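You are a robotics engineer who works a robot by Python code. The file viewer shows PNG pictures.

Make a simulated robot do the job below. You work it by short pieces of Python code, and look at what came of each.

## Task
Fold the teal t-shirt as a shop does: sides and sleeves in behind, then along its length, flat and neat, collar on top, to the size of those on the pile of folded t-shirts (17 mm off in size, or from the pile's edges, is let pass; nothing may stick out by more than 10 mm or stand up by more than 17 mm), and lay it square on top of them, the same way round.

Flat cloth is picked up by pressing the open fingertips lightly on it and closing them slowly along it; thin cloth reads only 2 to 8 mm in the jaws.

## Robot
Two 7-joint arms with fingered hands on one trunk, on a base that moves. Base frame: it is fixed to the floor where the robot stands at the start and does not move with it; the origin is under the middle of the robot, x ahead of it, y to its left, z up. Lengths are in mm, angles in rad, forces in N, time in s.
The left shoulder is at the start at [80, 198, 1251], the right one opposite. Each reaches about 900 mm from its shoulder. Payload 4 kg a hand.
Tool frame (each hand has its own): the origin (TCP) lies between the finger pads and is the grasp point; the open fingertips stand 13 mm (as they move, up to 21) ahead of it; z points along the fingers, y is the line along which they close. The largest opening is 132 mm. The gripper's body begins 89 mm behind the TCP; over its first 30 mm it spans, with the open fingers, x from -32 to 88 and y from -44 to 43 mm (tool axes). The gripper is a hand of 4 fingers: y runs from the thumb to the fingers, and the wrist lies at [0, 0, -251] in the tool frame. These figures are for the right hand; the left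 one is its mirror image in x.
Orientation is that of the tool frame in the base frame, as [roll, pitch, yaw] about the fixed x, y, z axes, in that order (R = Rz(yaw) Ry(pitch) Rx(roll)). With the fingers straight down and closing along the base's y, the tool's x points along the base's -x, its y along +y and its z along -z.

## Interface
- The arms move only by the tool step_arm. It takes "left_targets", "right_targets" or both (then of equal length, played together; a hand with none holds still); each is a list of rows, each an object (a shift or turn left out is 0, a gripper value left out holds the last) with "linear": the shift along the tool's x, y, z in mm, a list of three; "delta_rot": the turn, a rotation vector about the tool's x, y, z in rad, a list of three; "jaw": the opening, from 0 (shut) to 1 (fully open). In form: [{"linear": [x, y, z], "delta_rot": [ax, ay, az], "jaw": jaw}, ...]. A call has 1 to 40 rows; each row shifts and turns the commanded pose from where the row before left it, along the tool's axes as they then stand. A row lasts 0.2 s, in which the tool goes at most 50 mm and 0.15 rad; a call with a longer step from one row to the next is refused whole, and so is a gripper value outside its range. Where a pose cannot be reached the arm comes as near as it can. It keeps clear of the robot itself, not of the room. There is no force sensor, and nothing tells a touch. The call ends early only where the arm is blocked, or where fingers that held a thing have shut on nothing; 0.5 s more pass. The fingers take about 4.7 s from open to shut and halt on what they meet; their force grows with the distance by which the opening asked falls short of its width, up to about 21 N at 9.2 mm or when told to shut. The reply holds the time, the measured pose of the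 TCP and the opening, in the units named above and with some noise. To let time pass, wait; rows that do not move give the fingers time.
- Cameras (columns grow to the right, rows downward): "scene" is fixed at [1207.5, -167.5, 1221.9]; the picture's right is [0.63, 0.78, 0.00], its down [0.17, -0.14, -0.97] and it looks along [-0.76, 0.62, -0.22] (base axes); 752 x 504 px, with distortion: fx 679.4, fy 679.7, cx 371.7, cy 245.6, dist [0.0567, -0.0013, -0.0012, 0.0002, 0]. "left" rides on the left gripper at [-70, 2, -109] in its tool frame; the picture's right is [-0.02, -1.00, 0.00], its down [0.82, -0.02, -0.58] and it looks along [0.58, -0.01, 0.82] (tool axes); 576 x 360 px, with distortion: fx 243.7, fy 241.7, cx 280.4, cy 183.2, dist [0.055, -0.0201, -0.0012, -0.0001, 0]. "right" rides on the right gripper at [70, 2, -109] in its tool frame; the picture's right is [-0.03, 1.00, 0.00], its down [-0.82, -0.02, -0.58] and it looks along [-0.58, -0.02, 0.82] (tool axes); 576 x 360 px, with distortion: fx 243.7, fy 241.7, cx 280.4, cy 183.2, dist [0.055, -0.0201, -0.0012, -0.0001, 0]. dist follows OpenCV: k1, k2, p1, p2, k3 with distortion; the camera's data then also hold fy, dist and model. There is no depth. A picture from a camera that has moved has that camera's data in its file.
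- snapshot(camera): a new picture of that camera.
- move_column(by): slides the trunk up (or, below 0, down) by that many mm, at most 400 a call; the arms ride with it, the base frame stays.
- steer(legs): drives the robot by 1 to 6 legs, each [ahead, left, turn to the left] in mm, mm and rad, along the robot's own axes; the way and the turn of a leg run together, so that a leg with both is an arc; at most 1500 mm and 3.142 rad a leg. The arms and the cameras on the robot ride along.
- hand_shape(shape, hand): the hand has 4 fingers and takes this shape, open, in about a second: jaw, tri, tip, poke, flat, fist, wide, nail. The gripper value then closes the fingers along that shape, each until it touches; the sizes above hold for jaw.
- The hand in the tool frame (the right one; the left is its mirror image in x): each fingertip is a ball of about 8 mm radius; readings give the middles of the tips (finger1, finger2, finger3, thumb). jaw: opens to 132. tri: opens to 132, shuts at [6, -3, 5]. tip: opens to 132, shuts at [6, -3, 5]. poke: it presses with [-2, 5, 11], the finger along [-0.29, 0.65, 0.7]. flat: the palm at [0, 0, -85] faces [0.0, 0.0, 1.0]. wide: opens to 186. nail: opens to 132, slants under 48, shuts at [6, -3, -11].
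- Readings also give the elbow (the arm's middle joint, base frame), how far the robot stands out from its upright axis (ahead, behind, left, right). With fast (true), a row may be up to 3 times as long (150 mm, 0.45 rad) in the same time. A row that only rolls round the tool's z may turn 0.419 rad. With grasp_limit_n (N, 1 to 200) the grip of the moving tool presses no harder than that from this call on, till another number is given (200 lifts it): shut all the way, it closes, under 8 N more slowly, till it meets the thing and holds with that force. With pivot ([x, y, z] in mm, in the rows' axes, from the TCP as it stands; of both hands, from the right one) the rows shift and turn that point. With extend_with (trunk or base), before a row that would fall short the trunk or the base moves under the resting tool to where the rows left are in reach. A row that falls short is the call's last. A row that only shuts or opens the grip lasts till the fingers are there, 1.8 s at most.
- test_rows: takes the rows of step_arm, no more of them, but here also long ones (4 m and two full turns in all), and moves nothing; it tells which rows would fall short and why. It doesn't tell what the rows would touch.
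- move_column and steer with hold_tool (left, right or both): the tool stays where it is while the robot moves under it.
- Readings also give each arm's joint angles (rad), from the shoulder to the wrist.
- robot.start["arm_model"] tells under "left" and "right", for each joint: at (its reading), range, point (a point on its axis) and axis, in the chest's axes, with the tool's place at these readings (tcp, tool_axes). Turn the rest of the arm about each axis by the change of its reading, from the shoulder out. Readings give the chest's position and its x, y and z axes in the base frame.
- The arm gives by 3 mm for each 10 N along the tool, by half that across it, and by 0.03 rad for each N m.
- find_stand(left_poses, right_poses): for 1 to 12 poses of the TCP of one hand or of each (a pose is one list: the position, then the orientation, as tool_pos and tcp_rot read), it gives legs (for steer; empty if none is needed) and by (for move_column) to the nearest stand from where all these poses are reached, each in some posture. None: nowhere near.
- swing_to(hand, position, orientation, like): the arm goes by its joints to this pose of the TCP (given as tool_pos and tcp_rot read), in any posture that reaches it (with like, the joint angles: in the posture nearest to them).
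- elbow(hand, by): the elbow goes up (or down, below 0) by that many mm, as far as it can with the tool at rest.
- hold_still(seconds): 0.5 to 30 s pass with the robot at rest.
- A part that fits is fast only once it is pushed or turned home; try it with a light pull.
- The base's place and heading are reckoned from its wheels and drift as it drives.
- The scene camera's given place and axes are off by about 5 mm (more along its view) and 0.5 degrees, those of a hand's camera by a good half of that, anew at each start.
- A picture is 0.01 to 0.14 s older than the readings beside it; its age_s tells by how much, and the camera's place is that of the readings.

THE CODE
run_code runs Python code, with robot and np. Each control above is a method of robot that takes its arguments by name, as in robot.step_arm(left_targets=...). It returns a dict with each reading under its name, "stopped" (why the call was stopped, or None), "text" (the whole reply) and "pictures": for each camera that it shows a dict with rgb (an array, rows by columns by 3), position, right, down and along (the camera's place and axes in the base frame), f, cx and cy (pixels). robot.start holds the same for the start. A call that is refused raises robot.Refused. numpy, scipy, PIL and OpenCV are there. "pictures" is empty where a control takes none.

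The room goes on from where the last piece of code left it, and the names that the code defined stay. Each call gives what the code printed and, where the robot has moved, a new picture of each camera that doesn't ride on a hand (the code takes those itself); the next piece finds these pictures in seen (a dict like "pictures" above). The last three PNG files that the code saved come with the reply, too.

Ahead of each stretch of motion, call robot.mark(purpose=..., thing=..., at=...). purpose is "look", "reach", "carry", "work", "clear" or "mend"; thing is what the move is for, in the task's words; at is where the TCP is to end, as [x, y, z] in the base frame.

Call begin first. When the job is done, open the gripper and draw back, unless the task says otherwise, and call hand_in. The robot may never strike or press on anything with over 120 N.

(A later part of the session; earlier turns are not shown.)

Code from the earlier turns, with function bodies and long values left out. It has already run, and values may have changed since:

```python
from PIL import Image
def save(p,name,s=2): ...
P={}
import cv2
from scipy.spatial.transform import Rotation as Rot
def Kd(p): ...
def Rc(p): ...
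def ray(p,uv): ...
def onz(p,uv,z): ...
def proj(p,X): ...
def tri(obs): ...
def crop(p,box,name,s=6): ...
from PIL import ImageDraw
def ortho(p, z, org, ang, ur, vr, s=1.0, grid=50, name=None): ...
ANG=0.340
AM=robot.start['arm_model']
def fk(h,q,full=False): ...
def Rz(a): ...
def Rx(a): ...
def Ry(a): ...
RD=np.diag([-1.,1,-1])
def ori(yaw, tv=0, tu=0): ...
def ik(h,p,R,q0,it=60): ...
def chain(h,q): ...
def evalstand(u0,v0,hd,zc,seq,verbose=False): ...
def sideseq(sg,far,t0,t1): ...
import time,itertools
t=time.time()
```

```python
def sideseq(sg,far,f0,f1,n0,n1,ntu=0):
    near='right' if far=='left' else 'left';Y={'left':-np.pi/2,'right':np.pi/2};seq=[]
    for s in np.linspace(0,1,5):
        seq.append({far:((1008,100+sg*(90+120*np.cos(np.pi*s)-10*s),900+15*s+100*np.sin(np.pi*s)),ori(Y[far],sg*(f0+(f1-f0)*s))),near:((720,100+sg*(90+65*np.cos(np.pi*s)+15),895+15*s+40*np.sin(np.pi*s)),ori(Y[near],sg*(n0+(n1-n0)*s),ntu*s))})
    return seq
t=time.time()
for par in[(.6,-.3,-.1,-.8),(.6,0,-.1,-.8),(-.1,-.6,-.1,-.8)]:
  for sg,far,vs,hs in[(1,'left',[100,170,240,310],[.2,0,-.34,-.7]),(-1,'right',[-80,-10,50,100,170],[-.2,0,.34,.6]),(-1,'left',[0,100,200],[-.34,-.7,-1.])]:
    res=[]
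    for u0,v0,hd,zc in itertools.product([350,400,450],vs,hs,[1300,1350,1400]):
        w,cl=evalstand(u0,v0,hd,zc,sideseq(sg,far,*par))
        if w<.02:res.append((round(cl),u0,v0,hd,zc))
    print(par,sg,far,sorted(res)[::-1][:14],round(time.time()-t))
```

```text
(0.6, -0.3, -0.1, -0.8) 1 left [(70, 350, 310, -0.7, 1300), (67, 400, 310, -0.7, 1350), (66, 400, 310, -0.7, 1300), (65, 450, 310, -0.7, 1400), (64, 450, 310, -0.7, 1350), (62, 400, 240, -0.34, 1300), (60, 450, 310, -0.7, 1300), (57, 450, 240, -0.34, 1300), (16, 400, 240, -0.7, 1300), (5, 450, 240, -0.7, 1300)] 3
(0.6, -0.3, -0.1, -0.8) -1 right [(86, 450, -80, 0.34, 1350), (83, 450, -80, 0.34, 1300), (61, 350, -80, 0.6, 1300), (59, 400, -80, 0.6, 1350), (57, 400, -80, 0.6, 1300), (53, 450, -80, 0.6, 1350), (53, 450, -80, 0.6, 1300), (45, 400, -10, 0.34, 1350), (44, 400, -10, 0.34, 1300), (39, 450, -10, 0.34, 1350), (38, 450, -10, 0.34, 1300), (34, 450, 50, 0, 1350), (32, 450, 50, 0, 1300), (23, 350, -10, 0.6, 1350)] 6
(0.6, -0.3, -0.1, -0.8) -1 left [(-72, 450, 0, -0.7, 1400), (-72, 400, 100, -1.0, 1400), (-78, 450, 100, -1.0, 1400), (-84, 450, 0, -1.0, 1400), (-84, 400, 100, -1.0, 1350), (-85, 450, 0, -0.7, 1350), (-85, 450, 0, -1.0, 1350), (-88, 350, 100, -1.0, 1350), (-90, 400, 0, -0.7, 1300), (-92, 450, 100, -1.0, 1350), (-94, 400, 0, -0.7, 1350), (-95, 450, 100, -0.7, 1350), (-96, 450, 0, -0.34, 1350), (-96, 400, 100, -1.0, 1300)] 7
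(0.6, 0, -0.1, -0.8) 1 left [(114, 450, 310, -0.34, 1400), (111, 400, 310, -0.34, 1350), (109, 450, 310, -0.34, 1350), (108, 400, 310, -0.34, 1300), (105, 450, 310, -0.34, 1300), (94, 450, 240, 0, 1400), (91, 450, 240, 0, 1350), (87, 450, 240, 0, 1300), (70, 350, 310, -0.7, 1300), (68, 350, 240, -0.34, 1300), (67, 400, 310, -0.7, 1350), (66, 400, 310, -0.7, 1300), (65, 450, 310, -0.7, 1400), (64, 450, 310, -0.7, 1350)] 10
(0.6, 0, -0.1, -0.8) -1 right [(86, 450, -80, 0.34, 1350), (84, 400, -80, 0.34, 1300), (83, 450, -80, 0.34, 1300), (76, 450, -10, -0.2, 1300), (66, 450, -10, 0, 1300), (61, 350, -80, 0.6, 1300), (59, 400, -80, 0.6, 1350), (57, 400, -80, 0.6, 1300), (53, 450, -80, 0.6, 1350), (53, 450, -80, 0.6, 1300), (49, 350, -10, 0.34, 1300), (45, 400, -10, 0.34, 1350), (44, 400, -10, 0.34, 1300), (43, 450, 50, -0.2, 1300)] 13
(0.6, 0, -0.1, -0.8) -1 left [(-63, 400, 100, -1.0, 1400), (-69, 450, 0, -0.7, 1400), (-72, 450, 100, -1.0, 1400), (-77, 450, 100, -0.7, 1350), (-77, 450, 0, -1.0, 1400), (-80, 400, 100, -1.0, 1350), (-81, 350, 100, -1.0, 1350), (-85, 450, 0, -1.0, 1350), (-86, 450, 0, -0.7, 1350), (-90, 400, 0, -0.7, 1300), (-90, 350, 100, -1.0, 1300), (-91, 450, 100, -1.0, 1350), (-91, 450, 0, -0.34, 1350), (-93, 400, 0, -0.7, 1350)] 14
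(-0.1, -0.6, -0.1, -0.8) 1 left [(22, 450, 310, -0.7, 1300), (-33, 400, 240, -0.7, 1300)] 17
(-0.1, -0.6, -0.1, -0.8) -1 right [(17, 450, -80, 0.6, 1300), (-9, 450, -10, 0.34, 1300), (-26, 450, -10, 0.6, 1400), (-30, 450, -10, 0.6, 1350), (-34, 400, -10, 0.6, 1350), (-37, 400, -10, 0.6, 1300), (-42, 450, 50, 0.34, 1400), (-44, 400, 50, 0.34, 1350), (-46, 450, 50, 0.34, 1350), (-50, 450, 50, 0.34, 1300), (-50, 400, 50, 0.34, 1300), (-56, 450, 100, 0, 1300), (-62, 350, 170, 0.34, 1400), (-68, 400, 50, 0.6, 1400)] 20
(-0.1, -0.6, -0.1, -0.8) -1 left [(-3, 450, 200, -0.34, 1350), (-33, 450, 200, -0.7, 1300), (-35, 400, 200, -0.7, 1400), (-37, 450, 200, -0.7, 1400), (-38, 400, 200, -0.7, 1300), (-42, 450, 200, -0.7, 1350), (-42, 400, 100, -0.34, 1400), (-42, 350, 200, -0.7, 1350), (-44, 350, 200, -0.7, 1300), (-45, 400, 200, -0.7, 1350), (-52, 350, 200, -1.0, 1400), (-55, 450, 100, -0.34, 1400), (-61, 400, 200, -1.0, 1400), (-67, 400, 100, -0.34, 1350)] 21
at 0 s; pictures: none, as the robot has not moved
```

```python
RT=Rz(ANG)
def T2B(p): return RT@np.array(p,float)
def B2T(p): return RT.T@np.array(p,float)
S={}
def upd(r):
    for k,v in r.items():
        if k not in('pictures','text'):S[k]=v
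    return r
def snap(c):
    r=robot.snapshot(camera=c);upd(r);return r['pictures'][c]
def show():
    for h in('left','right'):
        if h+'_tool_pos' in S:print(h,B2T(S[h+'_tool_pos']),'w',S[h+'_width'],'q',S.get(h+'_joint angles'),'elb',B2T(S[h+'_elbow']))
    print('stopped',S.get('stopped'),'t',S.get('t'),'base',S.get('robot x, y, heading'),'chest',S.get('chest position'))
robot.mark(purpose='reach',thing='teal t-shirt, left side and sleeve',at=list(T2B([1008,325,900])))
r=upd(robot.move_column(by=80));print(r['text'])
P['right2']=snap('right')
r=upd(robot.steer(legs=[[275,408,0]]));print(r['text'])
P['right3']=snap('right');P['left3']=snap('left')
show()
save(P['right3'],'a.png');save(P['left3'],'b.png')
ortho(P['right3'],884,(0,0),ANG,(600,1250),(-450,450),s=1.4,name='c.png')
```

```text
t: 1.6
left_tool_pos: [463.2, 433.4, 1066.0]
left_tcp_rot: [3.142, -0.002, 3.142]
left_width: 131.7
left_shape: jaw
left_fingertips: [[-18.1, 73.8, 4.8], [18.1, 73.9, 4.8], [17.9, -74.0, 5.2], [-17.8, -74.3, 5.2]]
left_joint angles: [0.553, -0.03, 1.689, 0.394, 1.26, -2.822, 2.278]
left_elbow: [215.0, 281.0, 1210.0]
right_tool_pos: [633.3, 60.3, 1163.1]
right_tcp_rot: [-3.14, -0.002, -3.142]
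right_width: 131.7
right_shape: jaw
right_fingertips: [[17.8, 73.9, 5.5], [-17.8, 74.6, 4.8], [-18.1, -74.1, 5.1], [18.7, -73.8, 5.1]]
right_joint angles: [-0.436, 1.168, 0.613, 0.19, 2.087, 2.588, 0.953]
right_elbow: [362.0, -66.0, 1331.0]
trunk travel left (down, up): [-740.0, 100.0]
robot x, y, heading: [3.2, 0.4, -0.005]
stands out: [690.0, 280.0, 520.0, 290.0]
chest position: [3.8, 1.9, 1326.9]
chest axes: [[1.0, 0.0, -0.0029], [0.0, 1.0, -0.0014], [0.0029, 0.0014, 1.0]]
t: 5.0
left_tool_pos: [749.6, 848.2, 1066.3]
left_tcp_rot: [-3.14, 0.0, 3.128]
left_width: 131.7
left_shape: jaw
left_fingertips: [[-18.1, 73.8, 4.8], [18.1, 73.9, 4.8], [17.9, -74.0, 5.2], [-17.8, -74.3, 5.2]]
left_joint angles: [0.553, -0.03, 1.693, 0.393, 1.26, -2.824, 2.278]
left_elbow: [499.0, 698.0, 1210.0]
right_tool_pos: [914.2, 472.6, 1163.0]
right_tcp_rot: [-3.138, -0.002, 3.128]
right_width: 131.7
right_shape: jaw
right_fingertips: [[17.8, 73.9, 5.5], [-17.8, 74.6, 4.8], [-18.1, -74.1, 5.1], [18.7, -73.8, 5.1]]
right_joint angles: [-0.436, 1.169, 0.613, 0.188, 2.086, 2.588, 0.953]
right_elbow: [640.0, 349.0, 1332.0]
trunk travel left (down, up): [-736.0, 104.0]
robot x, y, heading: [279.9, 418.8, -0.015]
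stands out: [690.0, 280.0, 520.0, 280.0]
chest position: [284.2, 423.3, 1326.8]
chest axes: [[0.9999, -0.0144, -0.0036], [0.0144, 0.9999, -0.0026], [0.0037, 0.0026, 1.0]]
left [ 989.6  549.7 1066.3] w 131.7 q [0.553, -0.03, 1.693, 0.393, 1.26, -2.824, 2.278] elb [ 703.2  491.6 1210. ]
right [1019.5  140.7 1163. ] w 131.7 q [-0.436, 1.169, 0.613, 0.188, 2.086, 2.588, 0.953] elb [ 719.7  115.6 1332. ]
stopped None t 5.0 base [279.9, 418.8, -0.015] chest [284.2, 423.3, 1326.8]
at 5 s; pictures: scene, a.png, b.png, c.png
```

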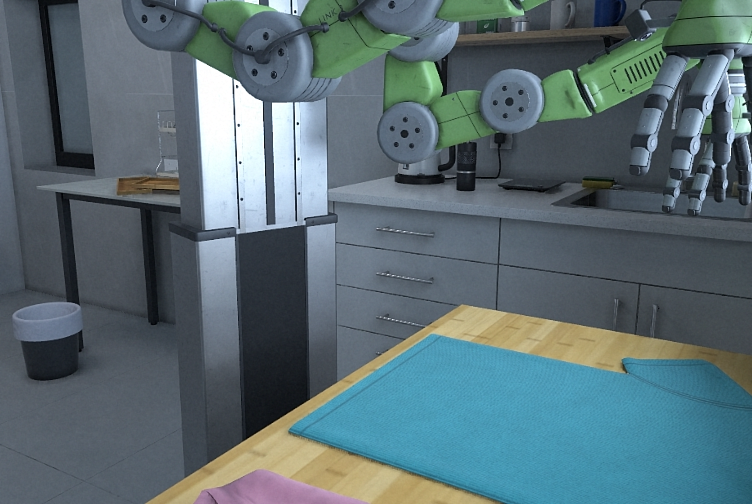

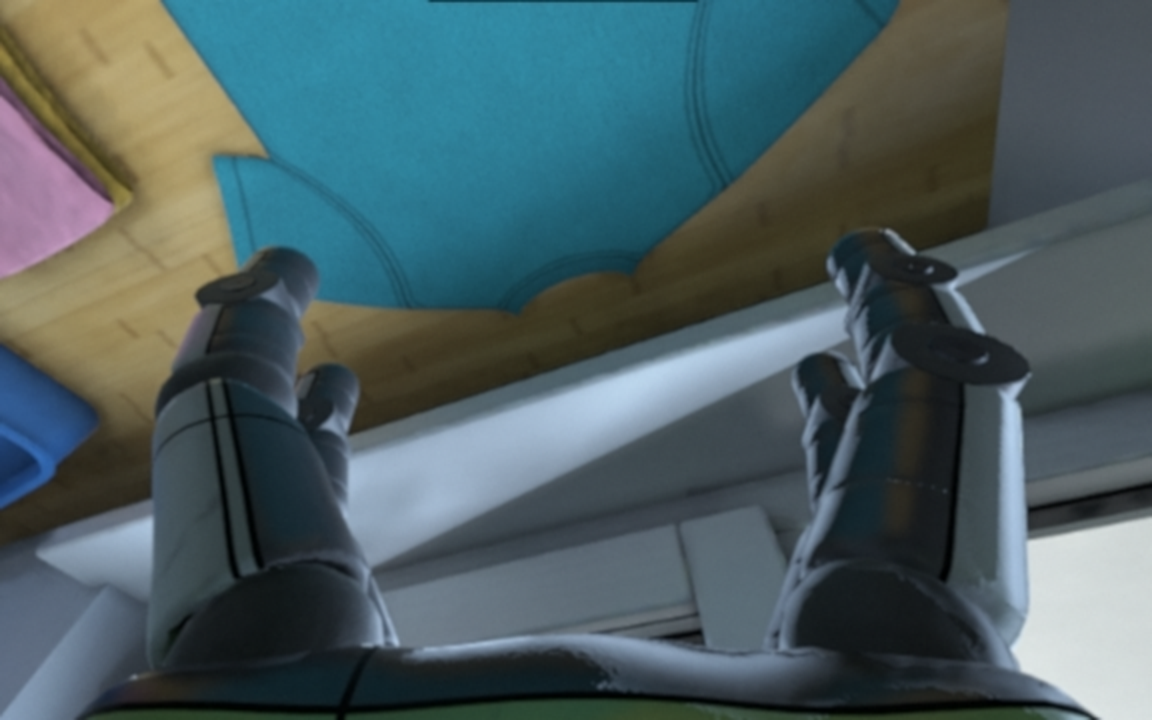

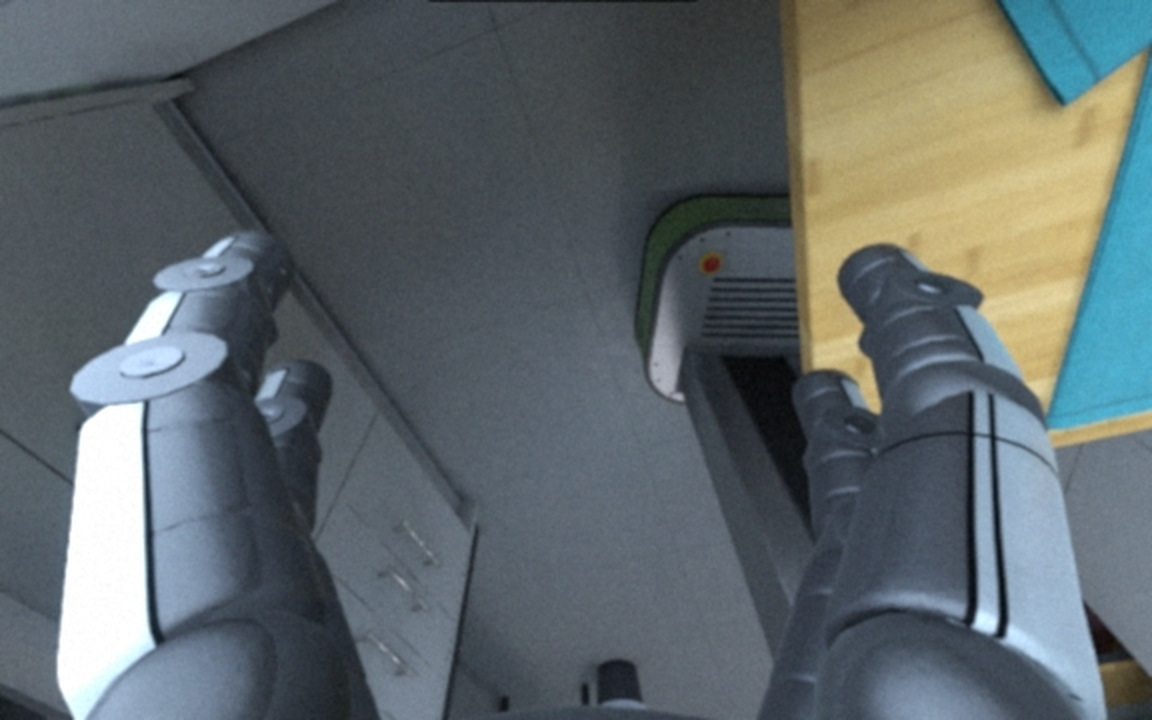

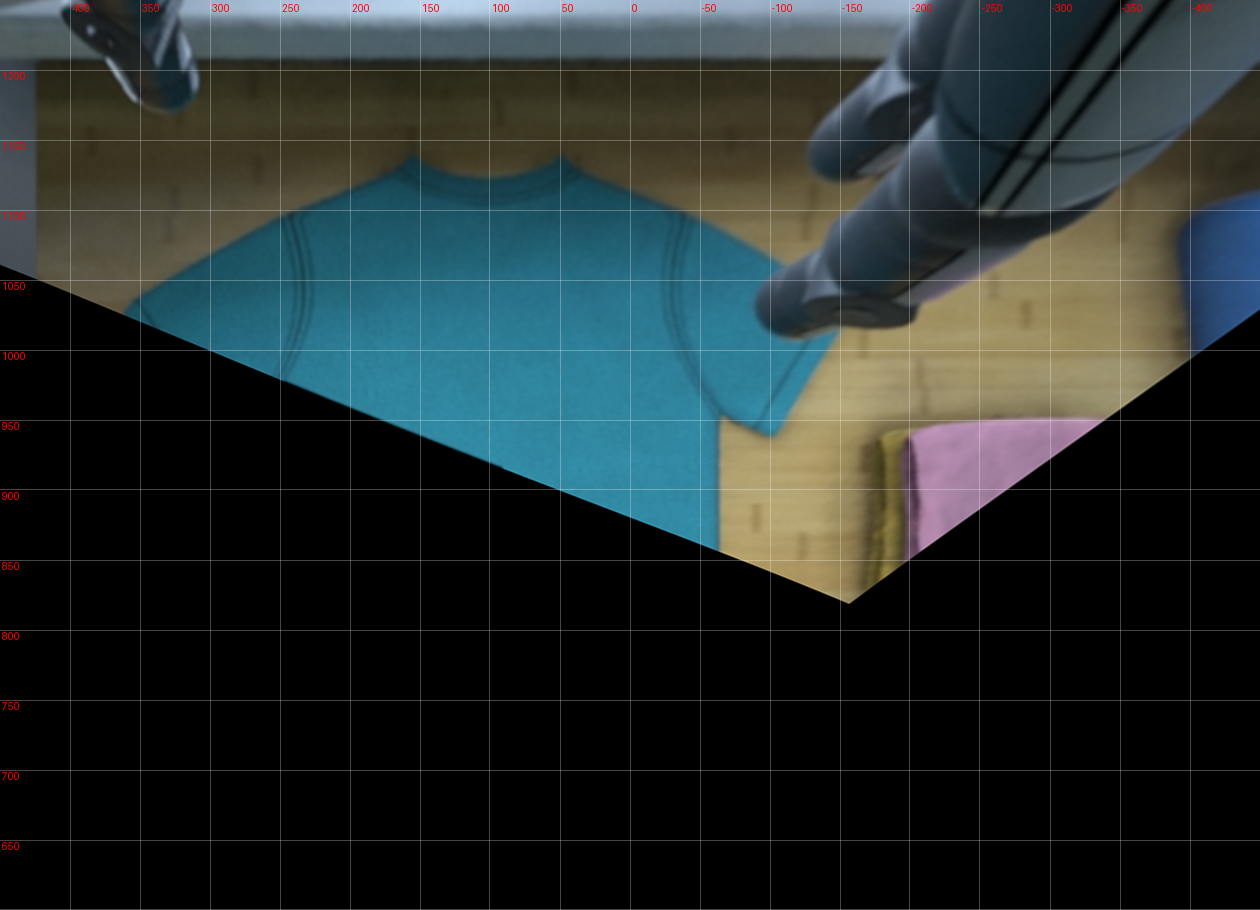

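```python
ortho(P['left3'],884,(0,0),ANG,(620,1100),(150,500),s=2,name='a.png')
I1=ortho(P['right'],914,(0,0),ANG,(660,1020),(-420,-100),s=2,grid=20)
I2=ortho(P['right2'],914,(0,0),ANG,(660,1020),(-420,-100),s=2,grid=20)
I3=ortho(P['right3'],914,(0,0),ANG,(660,1020),(-420,-100),s=2,grid=20)
I4=ortho(P['scene'],914,(0,0),ANG,(660,1020),(-420,-100),s=2,grid=20)
def cat(Is,name,cols=None):
    cols=cols or len(Is);w=max(i.width for i in Is);h=max(i.height for i in Is);rows=(len(Is)+cols-1)//cols
    O=Image.new('RGB',(w*cols,h*rows))
    for k,i in enumerate(Is):O.paste(i,((k%cols)*w,(k//cols)*h))
    O.save(name)
cat([I1,I2,I3,I4],'b.png',2)
def triT(obs):
    X,e=tri(obs);return B2T(X),e
print('R cuff low',triT([(P['right'],(370,239.7)),(P['right3'],(107,77.5))]))
print('R armpit',triT([(P['right'],(391.5,241)),(P['right3'],(135,79))]))
print('L cuff low',triT([(P['scene'],(622.5,359.5)),(P['left3'],(533,52.5))]))
print('L hem',triT([(P['scene'],(432.5,334.5)),(P['left3'],(524,214))]))
print('pink far left',triT([(P['right'],(335,264)),(P['right3'],(56,105))]))
```

```text
R cuff low (array([ 938. , -100.7,  881.6]), [1.4, 1.4])
R armpit (array([954.1, -64.4, 882.1]), [1.1, 1.1])
L cuff low (array([932.4, 295.6, 888.1]), [2.2, 2.2])
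L hem (array([684. , 256.5, 886.4]), [0.2, 0.2])
pink far left (array([ 942.6, -173.6,  913.2]), [1.5, 1.5])
at 5 s; pictures: a.png, b.png
```

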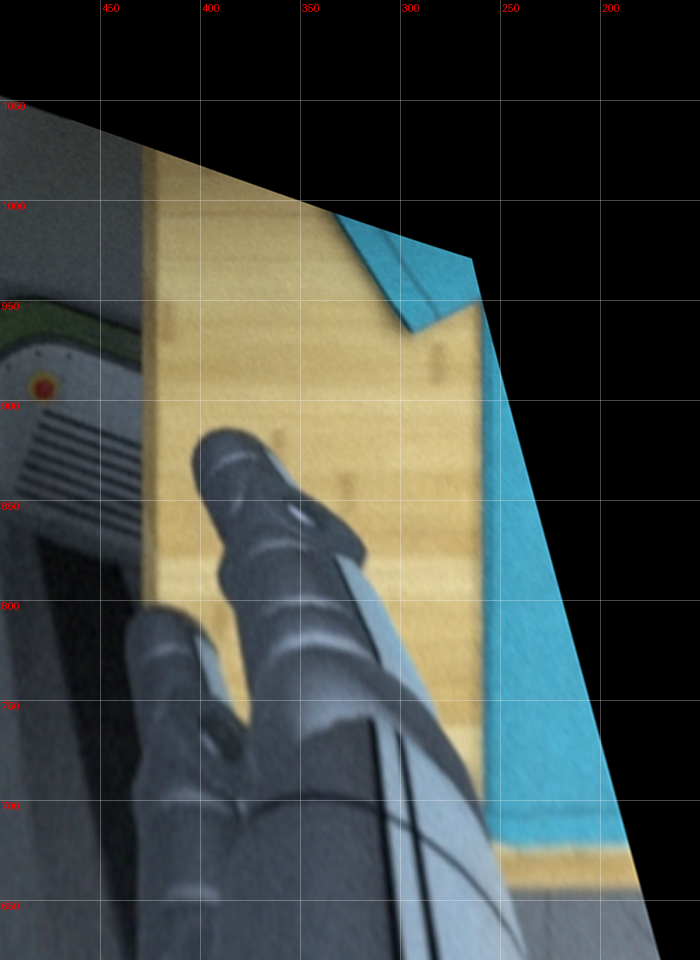

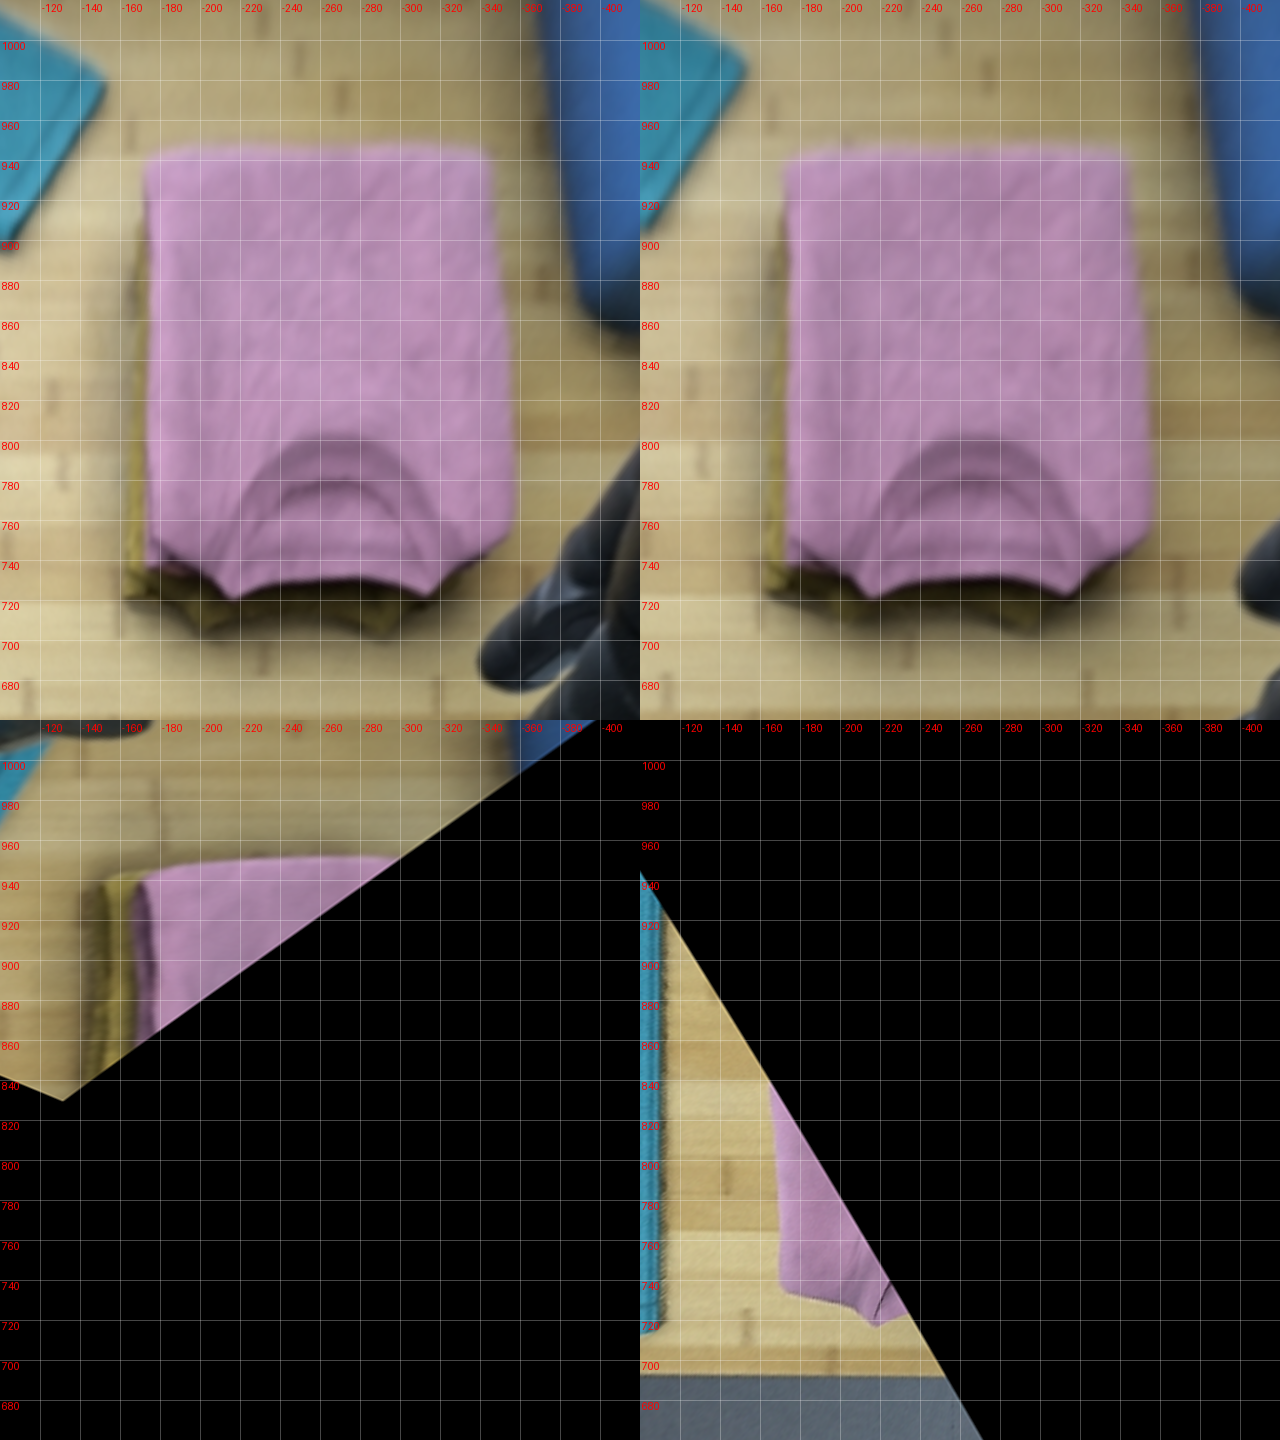

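```python
from scipy.spatial.transform import Slerp
from scipy.interpolate import PchipInterpolator
CMD={}
def meas(h): return B2T(S[h+'_tool_pos']),RT.T@Rot.from_euler('xyz',S[h+'_tcp_rot']).as_matrix()
def sync(h=None):
    for k in([h] if h else['left','right']):CMD[k]=meas(k)
def tips(h):
    p,R=meas(h);return p+np.array(S[h+'_fingertips'])@R.T
def mkrows(start,poses):
    p0,R0=start;rows=[]
    for ps in poses:
        p,R=np.array(ps[0],float),ps[1]
        row={'linear':[float(x) for x in R0.T@(p-p0)],'delta_rot':[float(x) for x in Rot.from_matrix(R0.T@R).as_rotvec()]}
        if len(ps)>2 and ps[2] is not None:row['jaw']=float(np.clip(ps[2]/132.,0,1))
        rows.append(row);p0,R0=p,R
    return rows
def pad(L,R):
    kw={}
    n=max(len(L or []),len(R or []))
    for h,X in(('left',L),('right',R)):
        if X:
            X=list(X)+[X[-1]]*(n-len(X));kw[h+'_targets']=mkrows(CMD[h],X)
    return kw
def test(L=None,R=None):
    r=robot.test_rows(**pad(L,R));print(r['text']);return r
def go(L=None,R=None,**k):
    r=upd(robot.step_arm(**pad(L,R),**k))
    for h,X in(('left',L),('right',R)):
        if X:CMD[h]=(np.array(X[-1][0],float),X[-1][1])
    if r['stopped']:print('STOPPED',r['stopped']);print(r['text'])
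    for h,X in(('left',L),('right',R)):
        if X:
            p,Rm=meas(h);print(h,p,'err',p-CMD[h][0],'rot err',np.round(Rot.from_matrix(Rm@CMD[h][1].T).as_rotvec()*1000),'w',S[h+'_width'])
    return r
def ease(n):
    s=np.arange(1,n+1)/n;return 0.5*s+0.5*(0.5-0.5*np.cos(np.pi*s))
def path(start,wps,n,jaw=None,ts=None):
    # smooth path through waypoints (p,R)
    W=[start]+list(wps);ts=np.linspace(0,1,len(W)) if ts is None else np.array(ts)
    f=PchipInterpolator(ts,np.array([w[0] for w in W],float));sl=Slerp(ts,Rot.from_matrix([w[1] for w in W]))
    return[(f(s),sl(min(s,1.)).as_matrix(),jaw) for s in ease(n)]
def at(pt,R,off):
    # pose whose tool point off lies at pt
    return(np.array(pt,float)-R@np.array(off,float),R)
def ori2(yaw,tx=0,ty=0):
    # yaw, then turns about the tool's own y and x
    return Rz(yaw)@RD@Ry(ty)@Rx(tx)
sync()
H=np.pi/2
OL=(18,0,7);OR=(18,0,7)
def foldL(s,f0=.6,f1=-.2):
    return at((1015,189+131*np.cos(np.pi*s),890+25*s+100*np.sin(np.pi*s)),ori(-H,f0+(f1-f0)*s),OL)
def foldR(s,n0=-.1,n1=-.8):
    return at((730,189+61*np.cos(np.pi*s),890+15*s+42*np.sin(np.pi*s)),ori(H,n0+(n1-n0)*s),OR)
ss=np.linspace(0,1,9)
L=path(CMD['left'],[foldL(0)],8)+[foldL(s) for s in ss]
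R=path(CMD['right'],[foldR(0)],8)+[foldR(s) for s in ss]
r=test(L,R)
```

```text
left hand would fall short: row 17 (row 17: the arm is stretched; short by 39.0 mm and 0.105 rad; no clear posture reaches the last pose from here; it does with the base 100.0 mm ahead and 0.0 to the left; it does with the tool turned by [-0.227, -0.471, -0.07] rad about the base axes; with extend_with the robot looks for a place from which the rows are in reach)
left fingertips at the last pose, as now bent (base frame): [[1017.0, 382.0, 911.0], [1005.0, 416.0, 918.0], [866.0, 366.0, 918.0], [877.0, 333.0, 911.0]]
right fingertips at the last pose, as now bent (base frame): [[574.0, 336.0, 907.0], [565.0, 360.0, 933.0], [705.0, 409.0, 933.0], [713.0, 385.0, 907.0]]
at 5 s; pictures: scene
```

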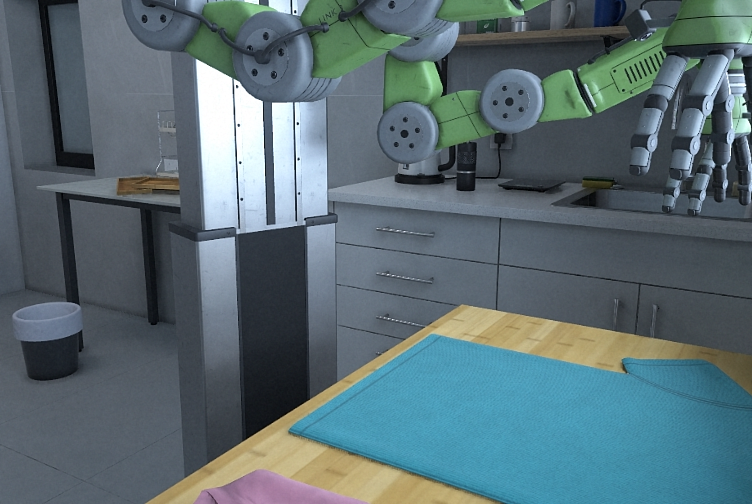

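```python
def foldL(s,f0=.5,f1=-.3):
    return at((990,189+131*np.cos(np.pi*s),890+25*s+100*np.sin(np.pi*s)),ori2(-H+.56*(1-2*s),ty=-(f0+(f1-f0)*s)),OL)
for f1 in(-.2,-.3,-.45):
    L=path(CMD['left'],[foldL(0)],8)+[foldL(s,f1=f1) for s in ss]
    R=path(CMD['right'],[foldR(0)],8)+[foldR(s) for s in ss]
    r=test(L,R)
seq=[{'left':foldL(s,f1=-.3)[:2],'right':foldR(s)[:2]} for s in ss]
b=B2T([279.9,418.8,0]);print(b,evalstand(b[0],b[1],-.355,1327,seq,True))
```

```text
every row is in reach
left fingertips at the last pose, as now bent (base frame): [[976.0, 332.0, 910.0], [984.0, 366.0, 918.0], [840.0, 399.0, 918.0], [832.0, 364.0, 910.0]]
right fingertips at the last pose, as now bent (base frame): [[574.0, 336.0, 907.0], [565.0, 360.0, 933.0], [705.0, 409.0, 933.0], [713.0, 385.0, 907.0]]
every row is in reach
left fingertips at the last pose, as now bent (base frame): [[976.0, 333.0, 907.0], [984.0, 366.0, 918.0], [839.0, 399.0, 918.0], [832.0, 365.0, 907.0]]
right fingertips at the last pose, as now bent (base frame): [[574.0, 336.0, 907.0], [565.0, 360.0, 933.0], [705.0, 409.0, 933.0], [713.0, 385.0, 907.0]]
left hand would fall short: row 17 (row 17: the arm is stretched; short by 27.0 mm and 0.122 rad; the last pose is in reach with the trunk moved by -100.0 mm; with extend_with the robot looks for a place from which the rows are in reach)
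left fingertips at the last pose, as now bent (base frame): [[977.0, 334.0, 902.0], [984.0, 366.0, 918.0], [839.0, 398.0, 918.0], [832.0, 366.0, 902.0]]
right fingertips at the last pose, as now bent (base frame): [[574.0, 336.0, 907.0], [565.0, 360.0, 933.0], [705.0, 409.0, 933.0], [713.0, 385.0, 907.0]]
left [ 0.23 -0.16  0.74  1.39  1.04 -2.    1.43] 0.002
right [-0.8  -0.47  1.17  1.23  2.31  2.43 -0.46] 0.0
left [ 0.18 -0.07  0.85  1.28  1.17 -2.28  1.54] 0.0
right [-0.73 -0.51  1.21  1.28  2.37  2.46 -0.51] 0.0
left [ 0.08  0.03  0.94  1.12  1.25 -2.5   1.65] 0.0
right [-0.63 -0.56  1.24  1.33  2.44  2.5  -0.6 ] 0.0
left [-0.04  0.17  0.98  0.94  1.28 -2.63  1.71] 0.0
right [-0.51 -0.6   1.27  1.35  2.52  2.53 -0.7 ] 0.0
left [-0.17  0.36  0.88  0.81  1.22 -2.67  1.69] 0.0
right [-0.37 -0.63  1.3   1.35  2.59  2.57 -0.82] 0.0
left [-0.29  0.58  0.66  0.74  1.08 -2.62  1.59] 0.001
right [-0.23 -0.64  1.3   1.31  2.66  2.61 -0.95] 0.0
left [-0.39  0.81  0.35  0.71  0.87 -2.47  1.4 ] 0.001
right [-0.12 -0.63  1.3   1.25  2.72  2.63 -1.07] 0.0
left [-0.47  1.03  0.05  0.62  0.61 -2.22  1.17] 0.0
right [-0.03 -0.59  1.26  1.17  2.78  2.64 -1.17] 0.0
left [-0.52  1.2  -0.15  0.45  0.35 -1.94  0.96] 0.002
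right [ 0.03 -0.47  1.05  1.25  2.79  2.74 -1.27] 0.0
[403.5 301.5   0. ] (np.float64(0.001785132788935095), np.float64(100.37488804458141))
at 5 s; pictures: scene
```

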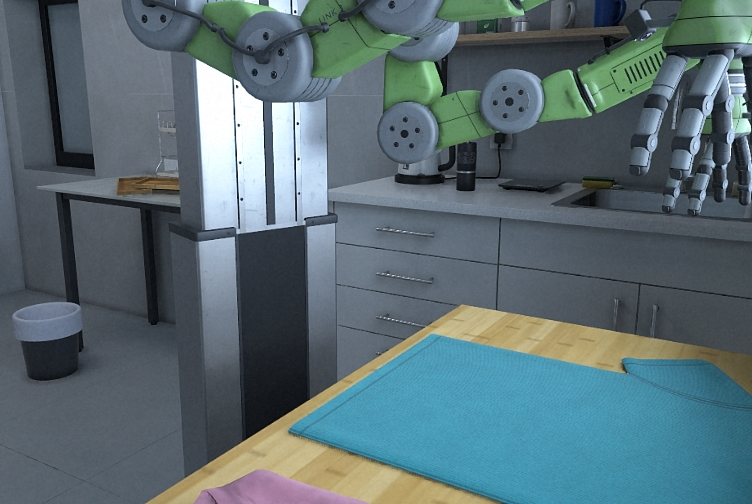

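```python
def up(ps,dz,du=0,dv=0,jaw=None):return(ps[0]+np.array([du,dv,dz],float),ps[1],jaw)
RL0=ori2(-H+.56,ty=-.5);RR0=ori(H,-.1)
hL=at((990,320,928),RL0,OL);hR=at((720,250,928),RR0,OR)
L=path(CMD['left'],[hL],20,jaw=44);R=path(CMD['right'],[hR],20,jaw=44)
robot.mark(purpose='reach',thing='teal t-shirt, left cuff and hem corner',at=list(T2B(hL[0]-[0,0,38])))
r=go(L,R)
P['l4']=snap('left');P['r4']=snap('right');show()
print(S['left_fingertips'],S['right_fingertips']);print(tips('left'));print(tips('right'))
save(P['l4'],'a.png');save(P['r4'],'b.png')
cat([ortho(P['l4'],884,(0,0),ANG,(880,1120),(200,440),s=2.5,grid=20),ortho(P['r4'],884,(0,0),ANG,(620,860),(160,400),s=2.5,grid=20)],'c.png')
```

```text
left [994.1 308.3 943.6] err [-2.5 -1.1  0.8] rot err [ 2. -1.  3.] w 44.8
right [717.4 266.4 937.8] err [-2.6 -0.8  1. ] rot err [-2. -0. -5.] w 45.1
left [994.1 308.3 943.6] w 44.8 q [0.223, -0.298, 1.065, 1.246, 1.066, -2.049, 1.485] elb [ 638.8  447.6 1067. ]
right [717.4 266.4 937.8] w 45.1 q [-0.817, -0.684, 1.536, 1.093, 2.295, 2.438, -0.44] elb [ 449.2  109.5 1110. ]
stopped None t 10.2 base [279.8, 418.7, -0.015] chest [281.1, 420.7, 1323.9]
[[-17.6, 30.1, 5.3], [18.3, 29.5, 5.5], [18.3, -28.6, 4.3], [-17.6, -29.6, 5.4]] [[17.9, 30.2, 5.1], [-17.9, 29.6, 4.9], [-17.8, -29.7, 4.7], [17.8, -30.3, 5.3]]
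[[1029.2  309.2  947.4]
 [1011.9  335.4  930.1]
 [ 962.5  304.9  931. ]
 [ 978.7  277.3  947.2]]
[[687.1 249.2 931. ]
 [687.9 284.9 934.7]
 [747.2 284.4 934.9]
 [747.6 249.  930.8]]
at 10 s; pictures: scene, a.png, b.png, c.png
```

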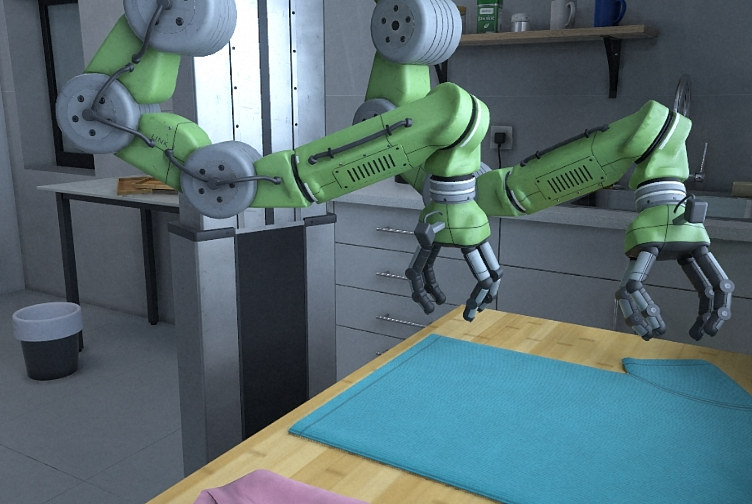

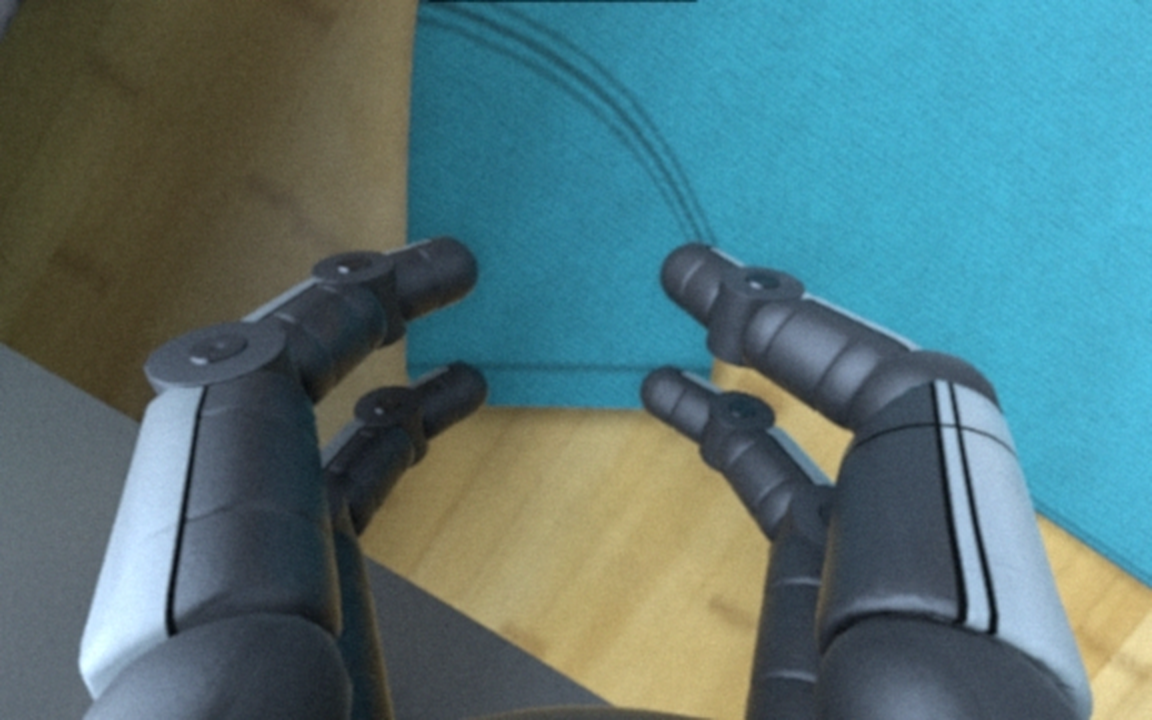

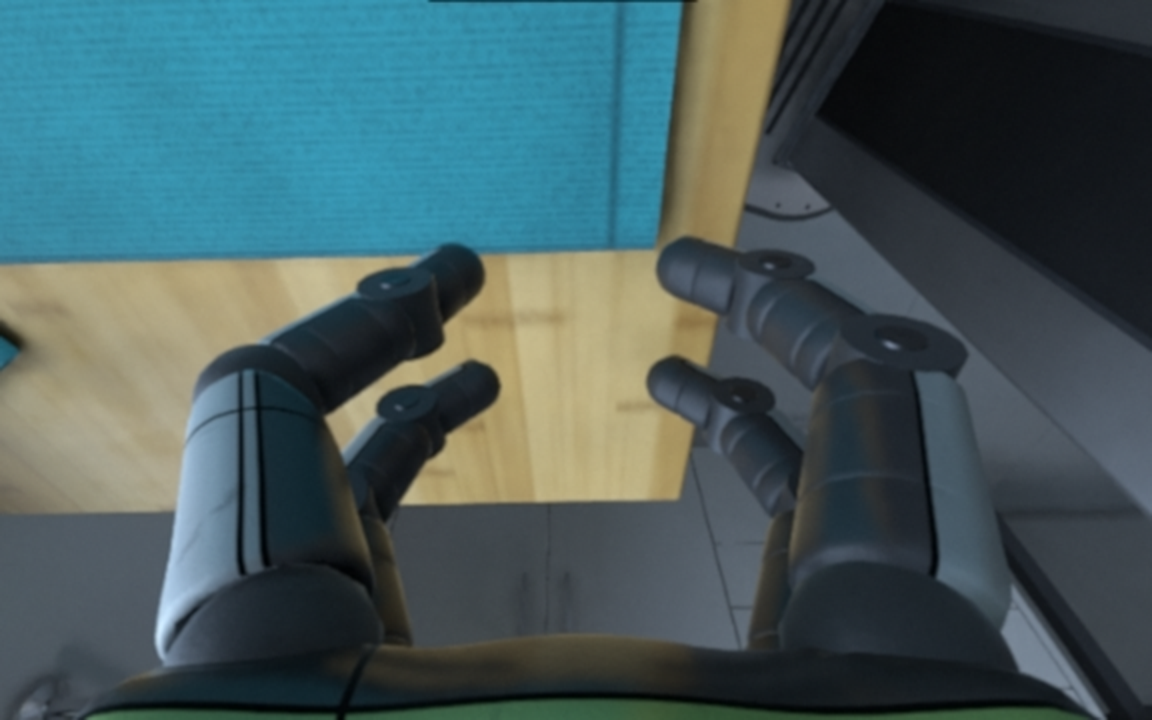

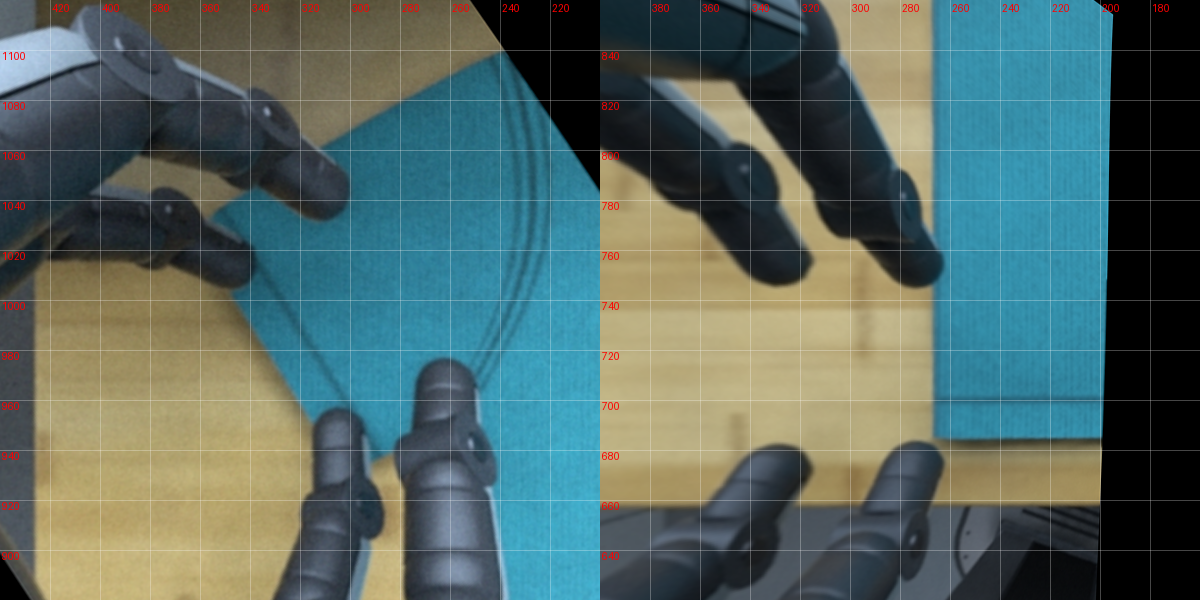

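```python
def overlay(p,h,box,s=6):
    im=Image.fromarray(p['rgb']).crop(box);im=im.resize((im.width*s,im.height*s),Image.BICUBIC);d=ImageDraw.Draw(im)
    for t in tips(h):
        X=T2B(t);v=X-p['position'];dist=np.linalg.norm(v);v/=dist
        a=np.cross(v,[0,0,1.]);a/=np.linalg.norm(a);b=np.cross(v,a)
        pts=proj(p,[X+8*(a*np.cos(k)+b*np.sin(k)) for k in np.linspace(0,6.283,30)])
        d.line([tuple((q+.5-np.array(box[:2]))*s) for q in pts],fill=(255,0,0))
    return im
cat([overlay(P['l4'],'left',(190,100,390,220)),overlay(P['r4'],'right',(190,100,390,220))],'a.png',1)
def gray(I):return cv2.GaussianBlur(np.array(I.convert('L'),np.float32),(0,0),1.0)
def shift(pa,pb,z,ur,vr,m=12):
    A=gray(ortho(pa,z,(0,0),ANG,ur,vr,grid=0));B=gray(ortho(pb,z,(0,0),ANG,(ur[0]-m,ur[1]+m),(vr[0]-m,vr[1]+m),grid=0))
    A-=cv2.GaussianBlur(A,(0,0),8);B-=cv2.GaussianBlur(B,(0,0),8)
    c=cv2.matchTemplate(B,A,cv2.TM_CCOEFF_NORMED);i,j=np.unravel_index(c.argmax(),c.shape);return m-i,m-j,round(float(c.max()),2)
for z in(874,877,880,883,886):
    print(z,'l4-left3',shift(P['l4'],P['left3'],z,(915,985),(345,410)),'r4-scene',shift(P['r4'],P['scene'],z,(690,745),(280,370)),'r4-left',shift(P['r4'],P['left'],z,(662,690),(345,410)))
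print('hem corner',triT([(P['r4'],(328,123.5)),(P['left3'],(524,214))]),triT([(P['r4'],(328,123.5)),(P['scene'],(432.5,334.5))]))
print('table corner',triT([(P['r4'],(339.7,249)),(P['left'],(50,82))]))
```

```text
874 l4-left3 (np.int64(1), np.int64(-12), 0.4) r4-scene (np.int64(-12), np.int64(12), 0.79) r4-left (np.int64(-12), np.int64(-5), 0.48)
877 l4-left3 (np.int64(2), np.int64(-12), 0.45) r4-scene (np.int64(-8), np.int64(7), 0.87) r4-left (np.int64(-12), np.int64(-12), 0.45)
880 l4-left3 (np.int64(2), np.int64(-12), 0.44) r4-scene (np.int64(-5), np.int64(2), 0.91) r4-left (np.int64(-12), np.int64(-12), 0.41)
883 l4-left3 (np.int64(2), np.int64(-12), 0.41) r4-scene (np.int64(-1), np.int64(-4), 0.93) r4-left (np.int64(-12), np.int64(1), 0.38)
886 l4-left3 (np.int64(2), np.int64(3), 0.41) r4-scene (np.int64(2), np.int64(-9), 0.93) r4-left (np.int64(-12), np.int64(-12), 0.36)
hem corner (array([687.4, 261.2, 891.3]), [2.0, 2.0]) (array([682.1, 265.8, 883. ]), [2.3, 2.3])
table corner (array([655.9, 426.5, 879.6]), [1.4, 1.4])
at 10 s; pictures: a.png
```

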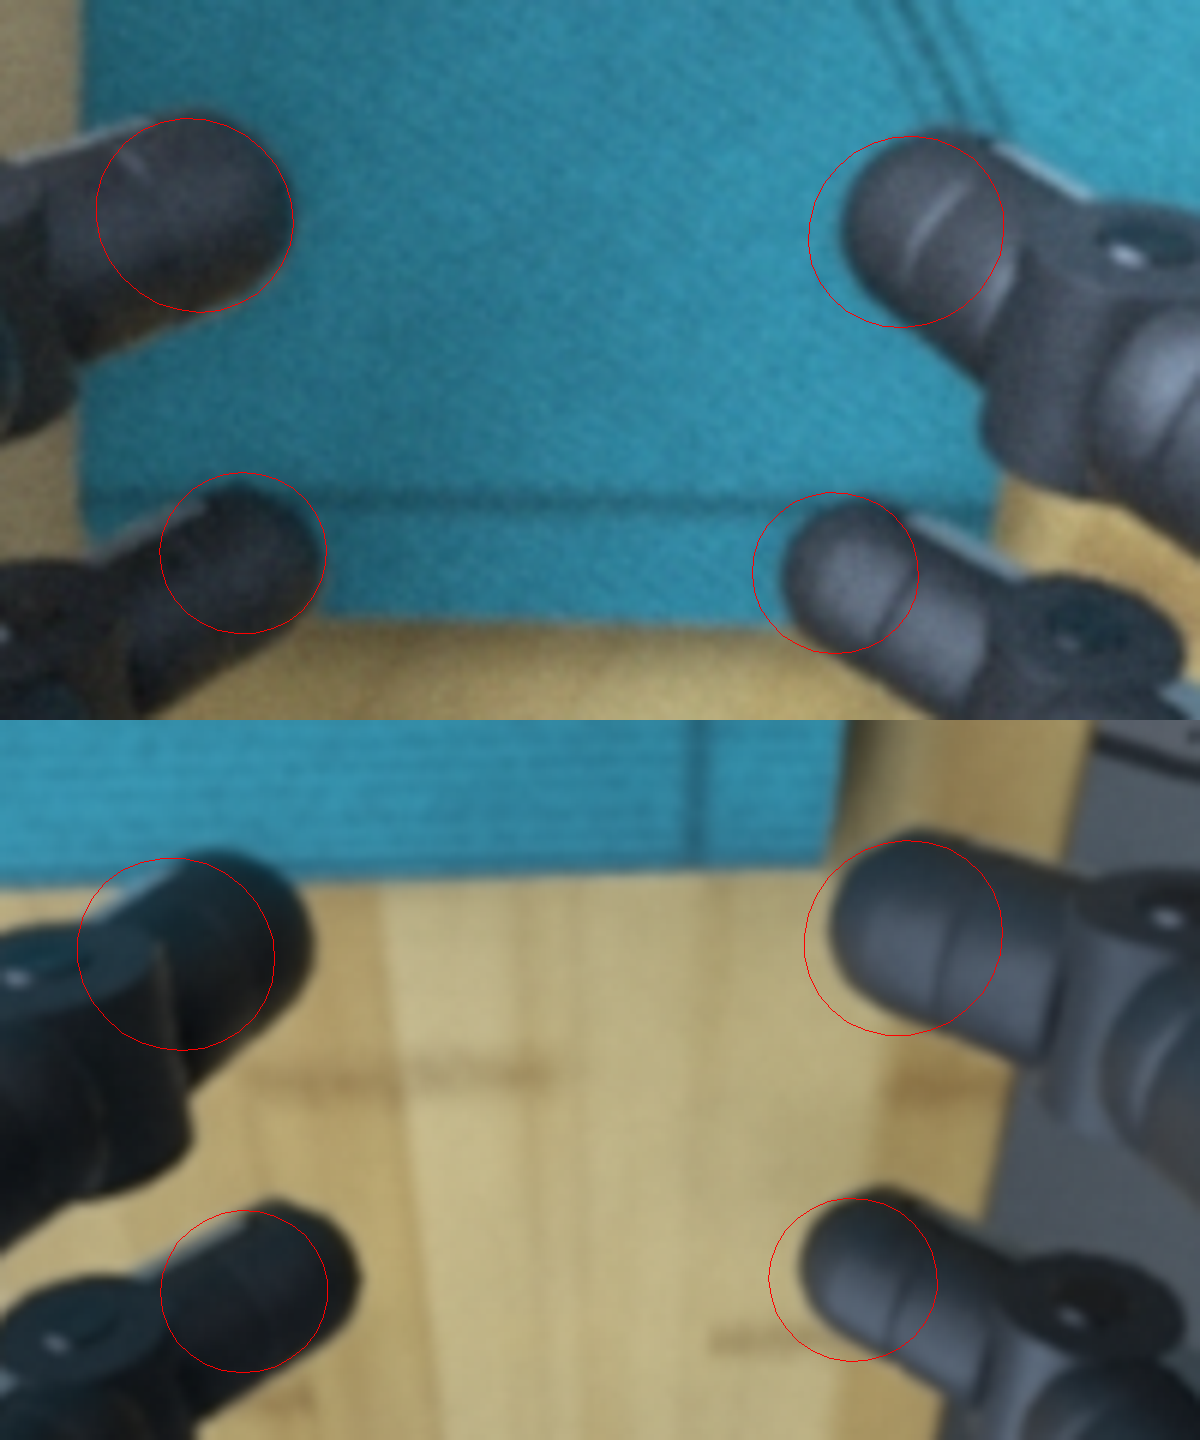

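```python
OL=(18,0,5);OR=(18,0,5)
gL=np.array([1000,322,895.]);gR=np.array([726,257,895.])
L=path(CMD['left'],[at(gL,RL0,OL)],6);R=path(CMD['right'],[at(gR,RR0,OR)],6)
r=go(L,R)
def rep():
    for h in('left','right'):print(h,S[h+'_fingertips'],'\n',tips(h))
rep()
P['l5']=snap('left');P['r5']=snap('right');rep()
save(P['l5'],'a.png');save(P['r5'],'b.png')
sc=snap('scene');crop(sc,(380,250,752,420),'c.png',4)
```

```text
left [1004.1  309.7  909.5] err [-3.  -1.   1.5] rot err [-0. -2.  3.] w 44.8
right [723.1 273.4 902.4] err [-2.9 -1.   0.6] rot err [ 1. -4. -4.] w 45.1
left [[-17.6, 30.1, 5.3], [18.3, 29.5, 5.5], [18.3, -28.6, 4.3], [-17.6, -29.6, 5.4]] 
 [[1039.2  310.5  913.3]
 [1022.   336.7  895.9]
 [ 972.5  306.2  896.9]
 [ 988.7  278.6  913.2]]
right [[17.9, 30.2, 5.1], [-17.9, 29.6, 4.9], [-17.8, -29.7, 4.7], [17.8, -30.3, 5.3]] 
 [[692.8 256.2 895.4]
 [693.5 291.8 899.2]
 [752.8 291.5 899.6]
 [753.3 256.1 895.4]]
left [[-17.6, 30.1, 5.3], [18.3, 29.5, 5.5], [18.3, -28.6, 4.3], [-17.6, -29.6, 5.4]] 
 [[1039.2  310.5  913.3]
 [1022.   336.7  895.9]
 [ 972.5  306.2  896.9]
 [ 988.7  278.6  913.2]]
right [[17.9, 30.2, 5.1], [-17.9, 29.6, 4.9], [-17.8, -29.7, 4.7], [17.8, -30.3, 5.3]] 
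 [[692.8 256.2 895.4]
 [693.5 291.8 899.2]
 [752.8 291.5 899.6]
 [753.3 256.1 895.4]]
at 12 s; pictures: scene, a.png, b.png, c.png
```

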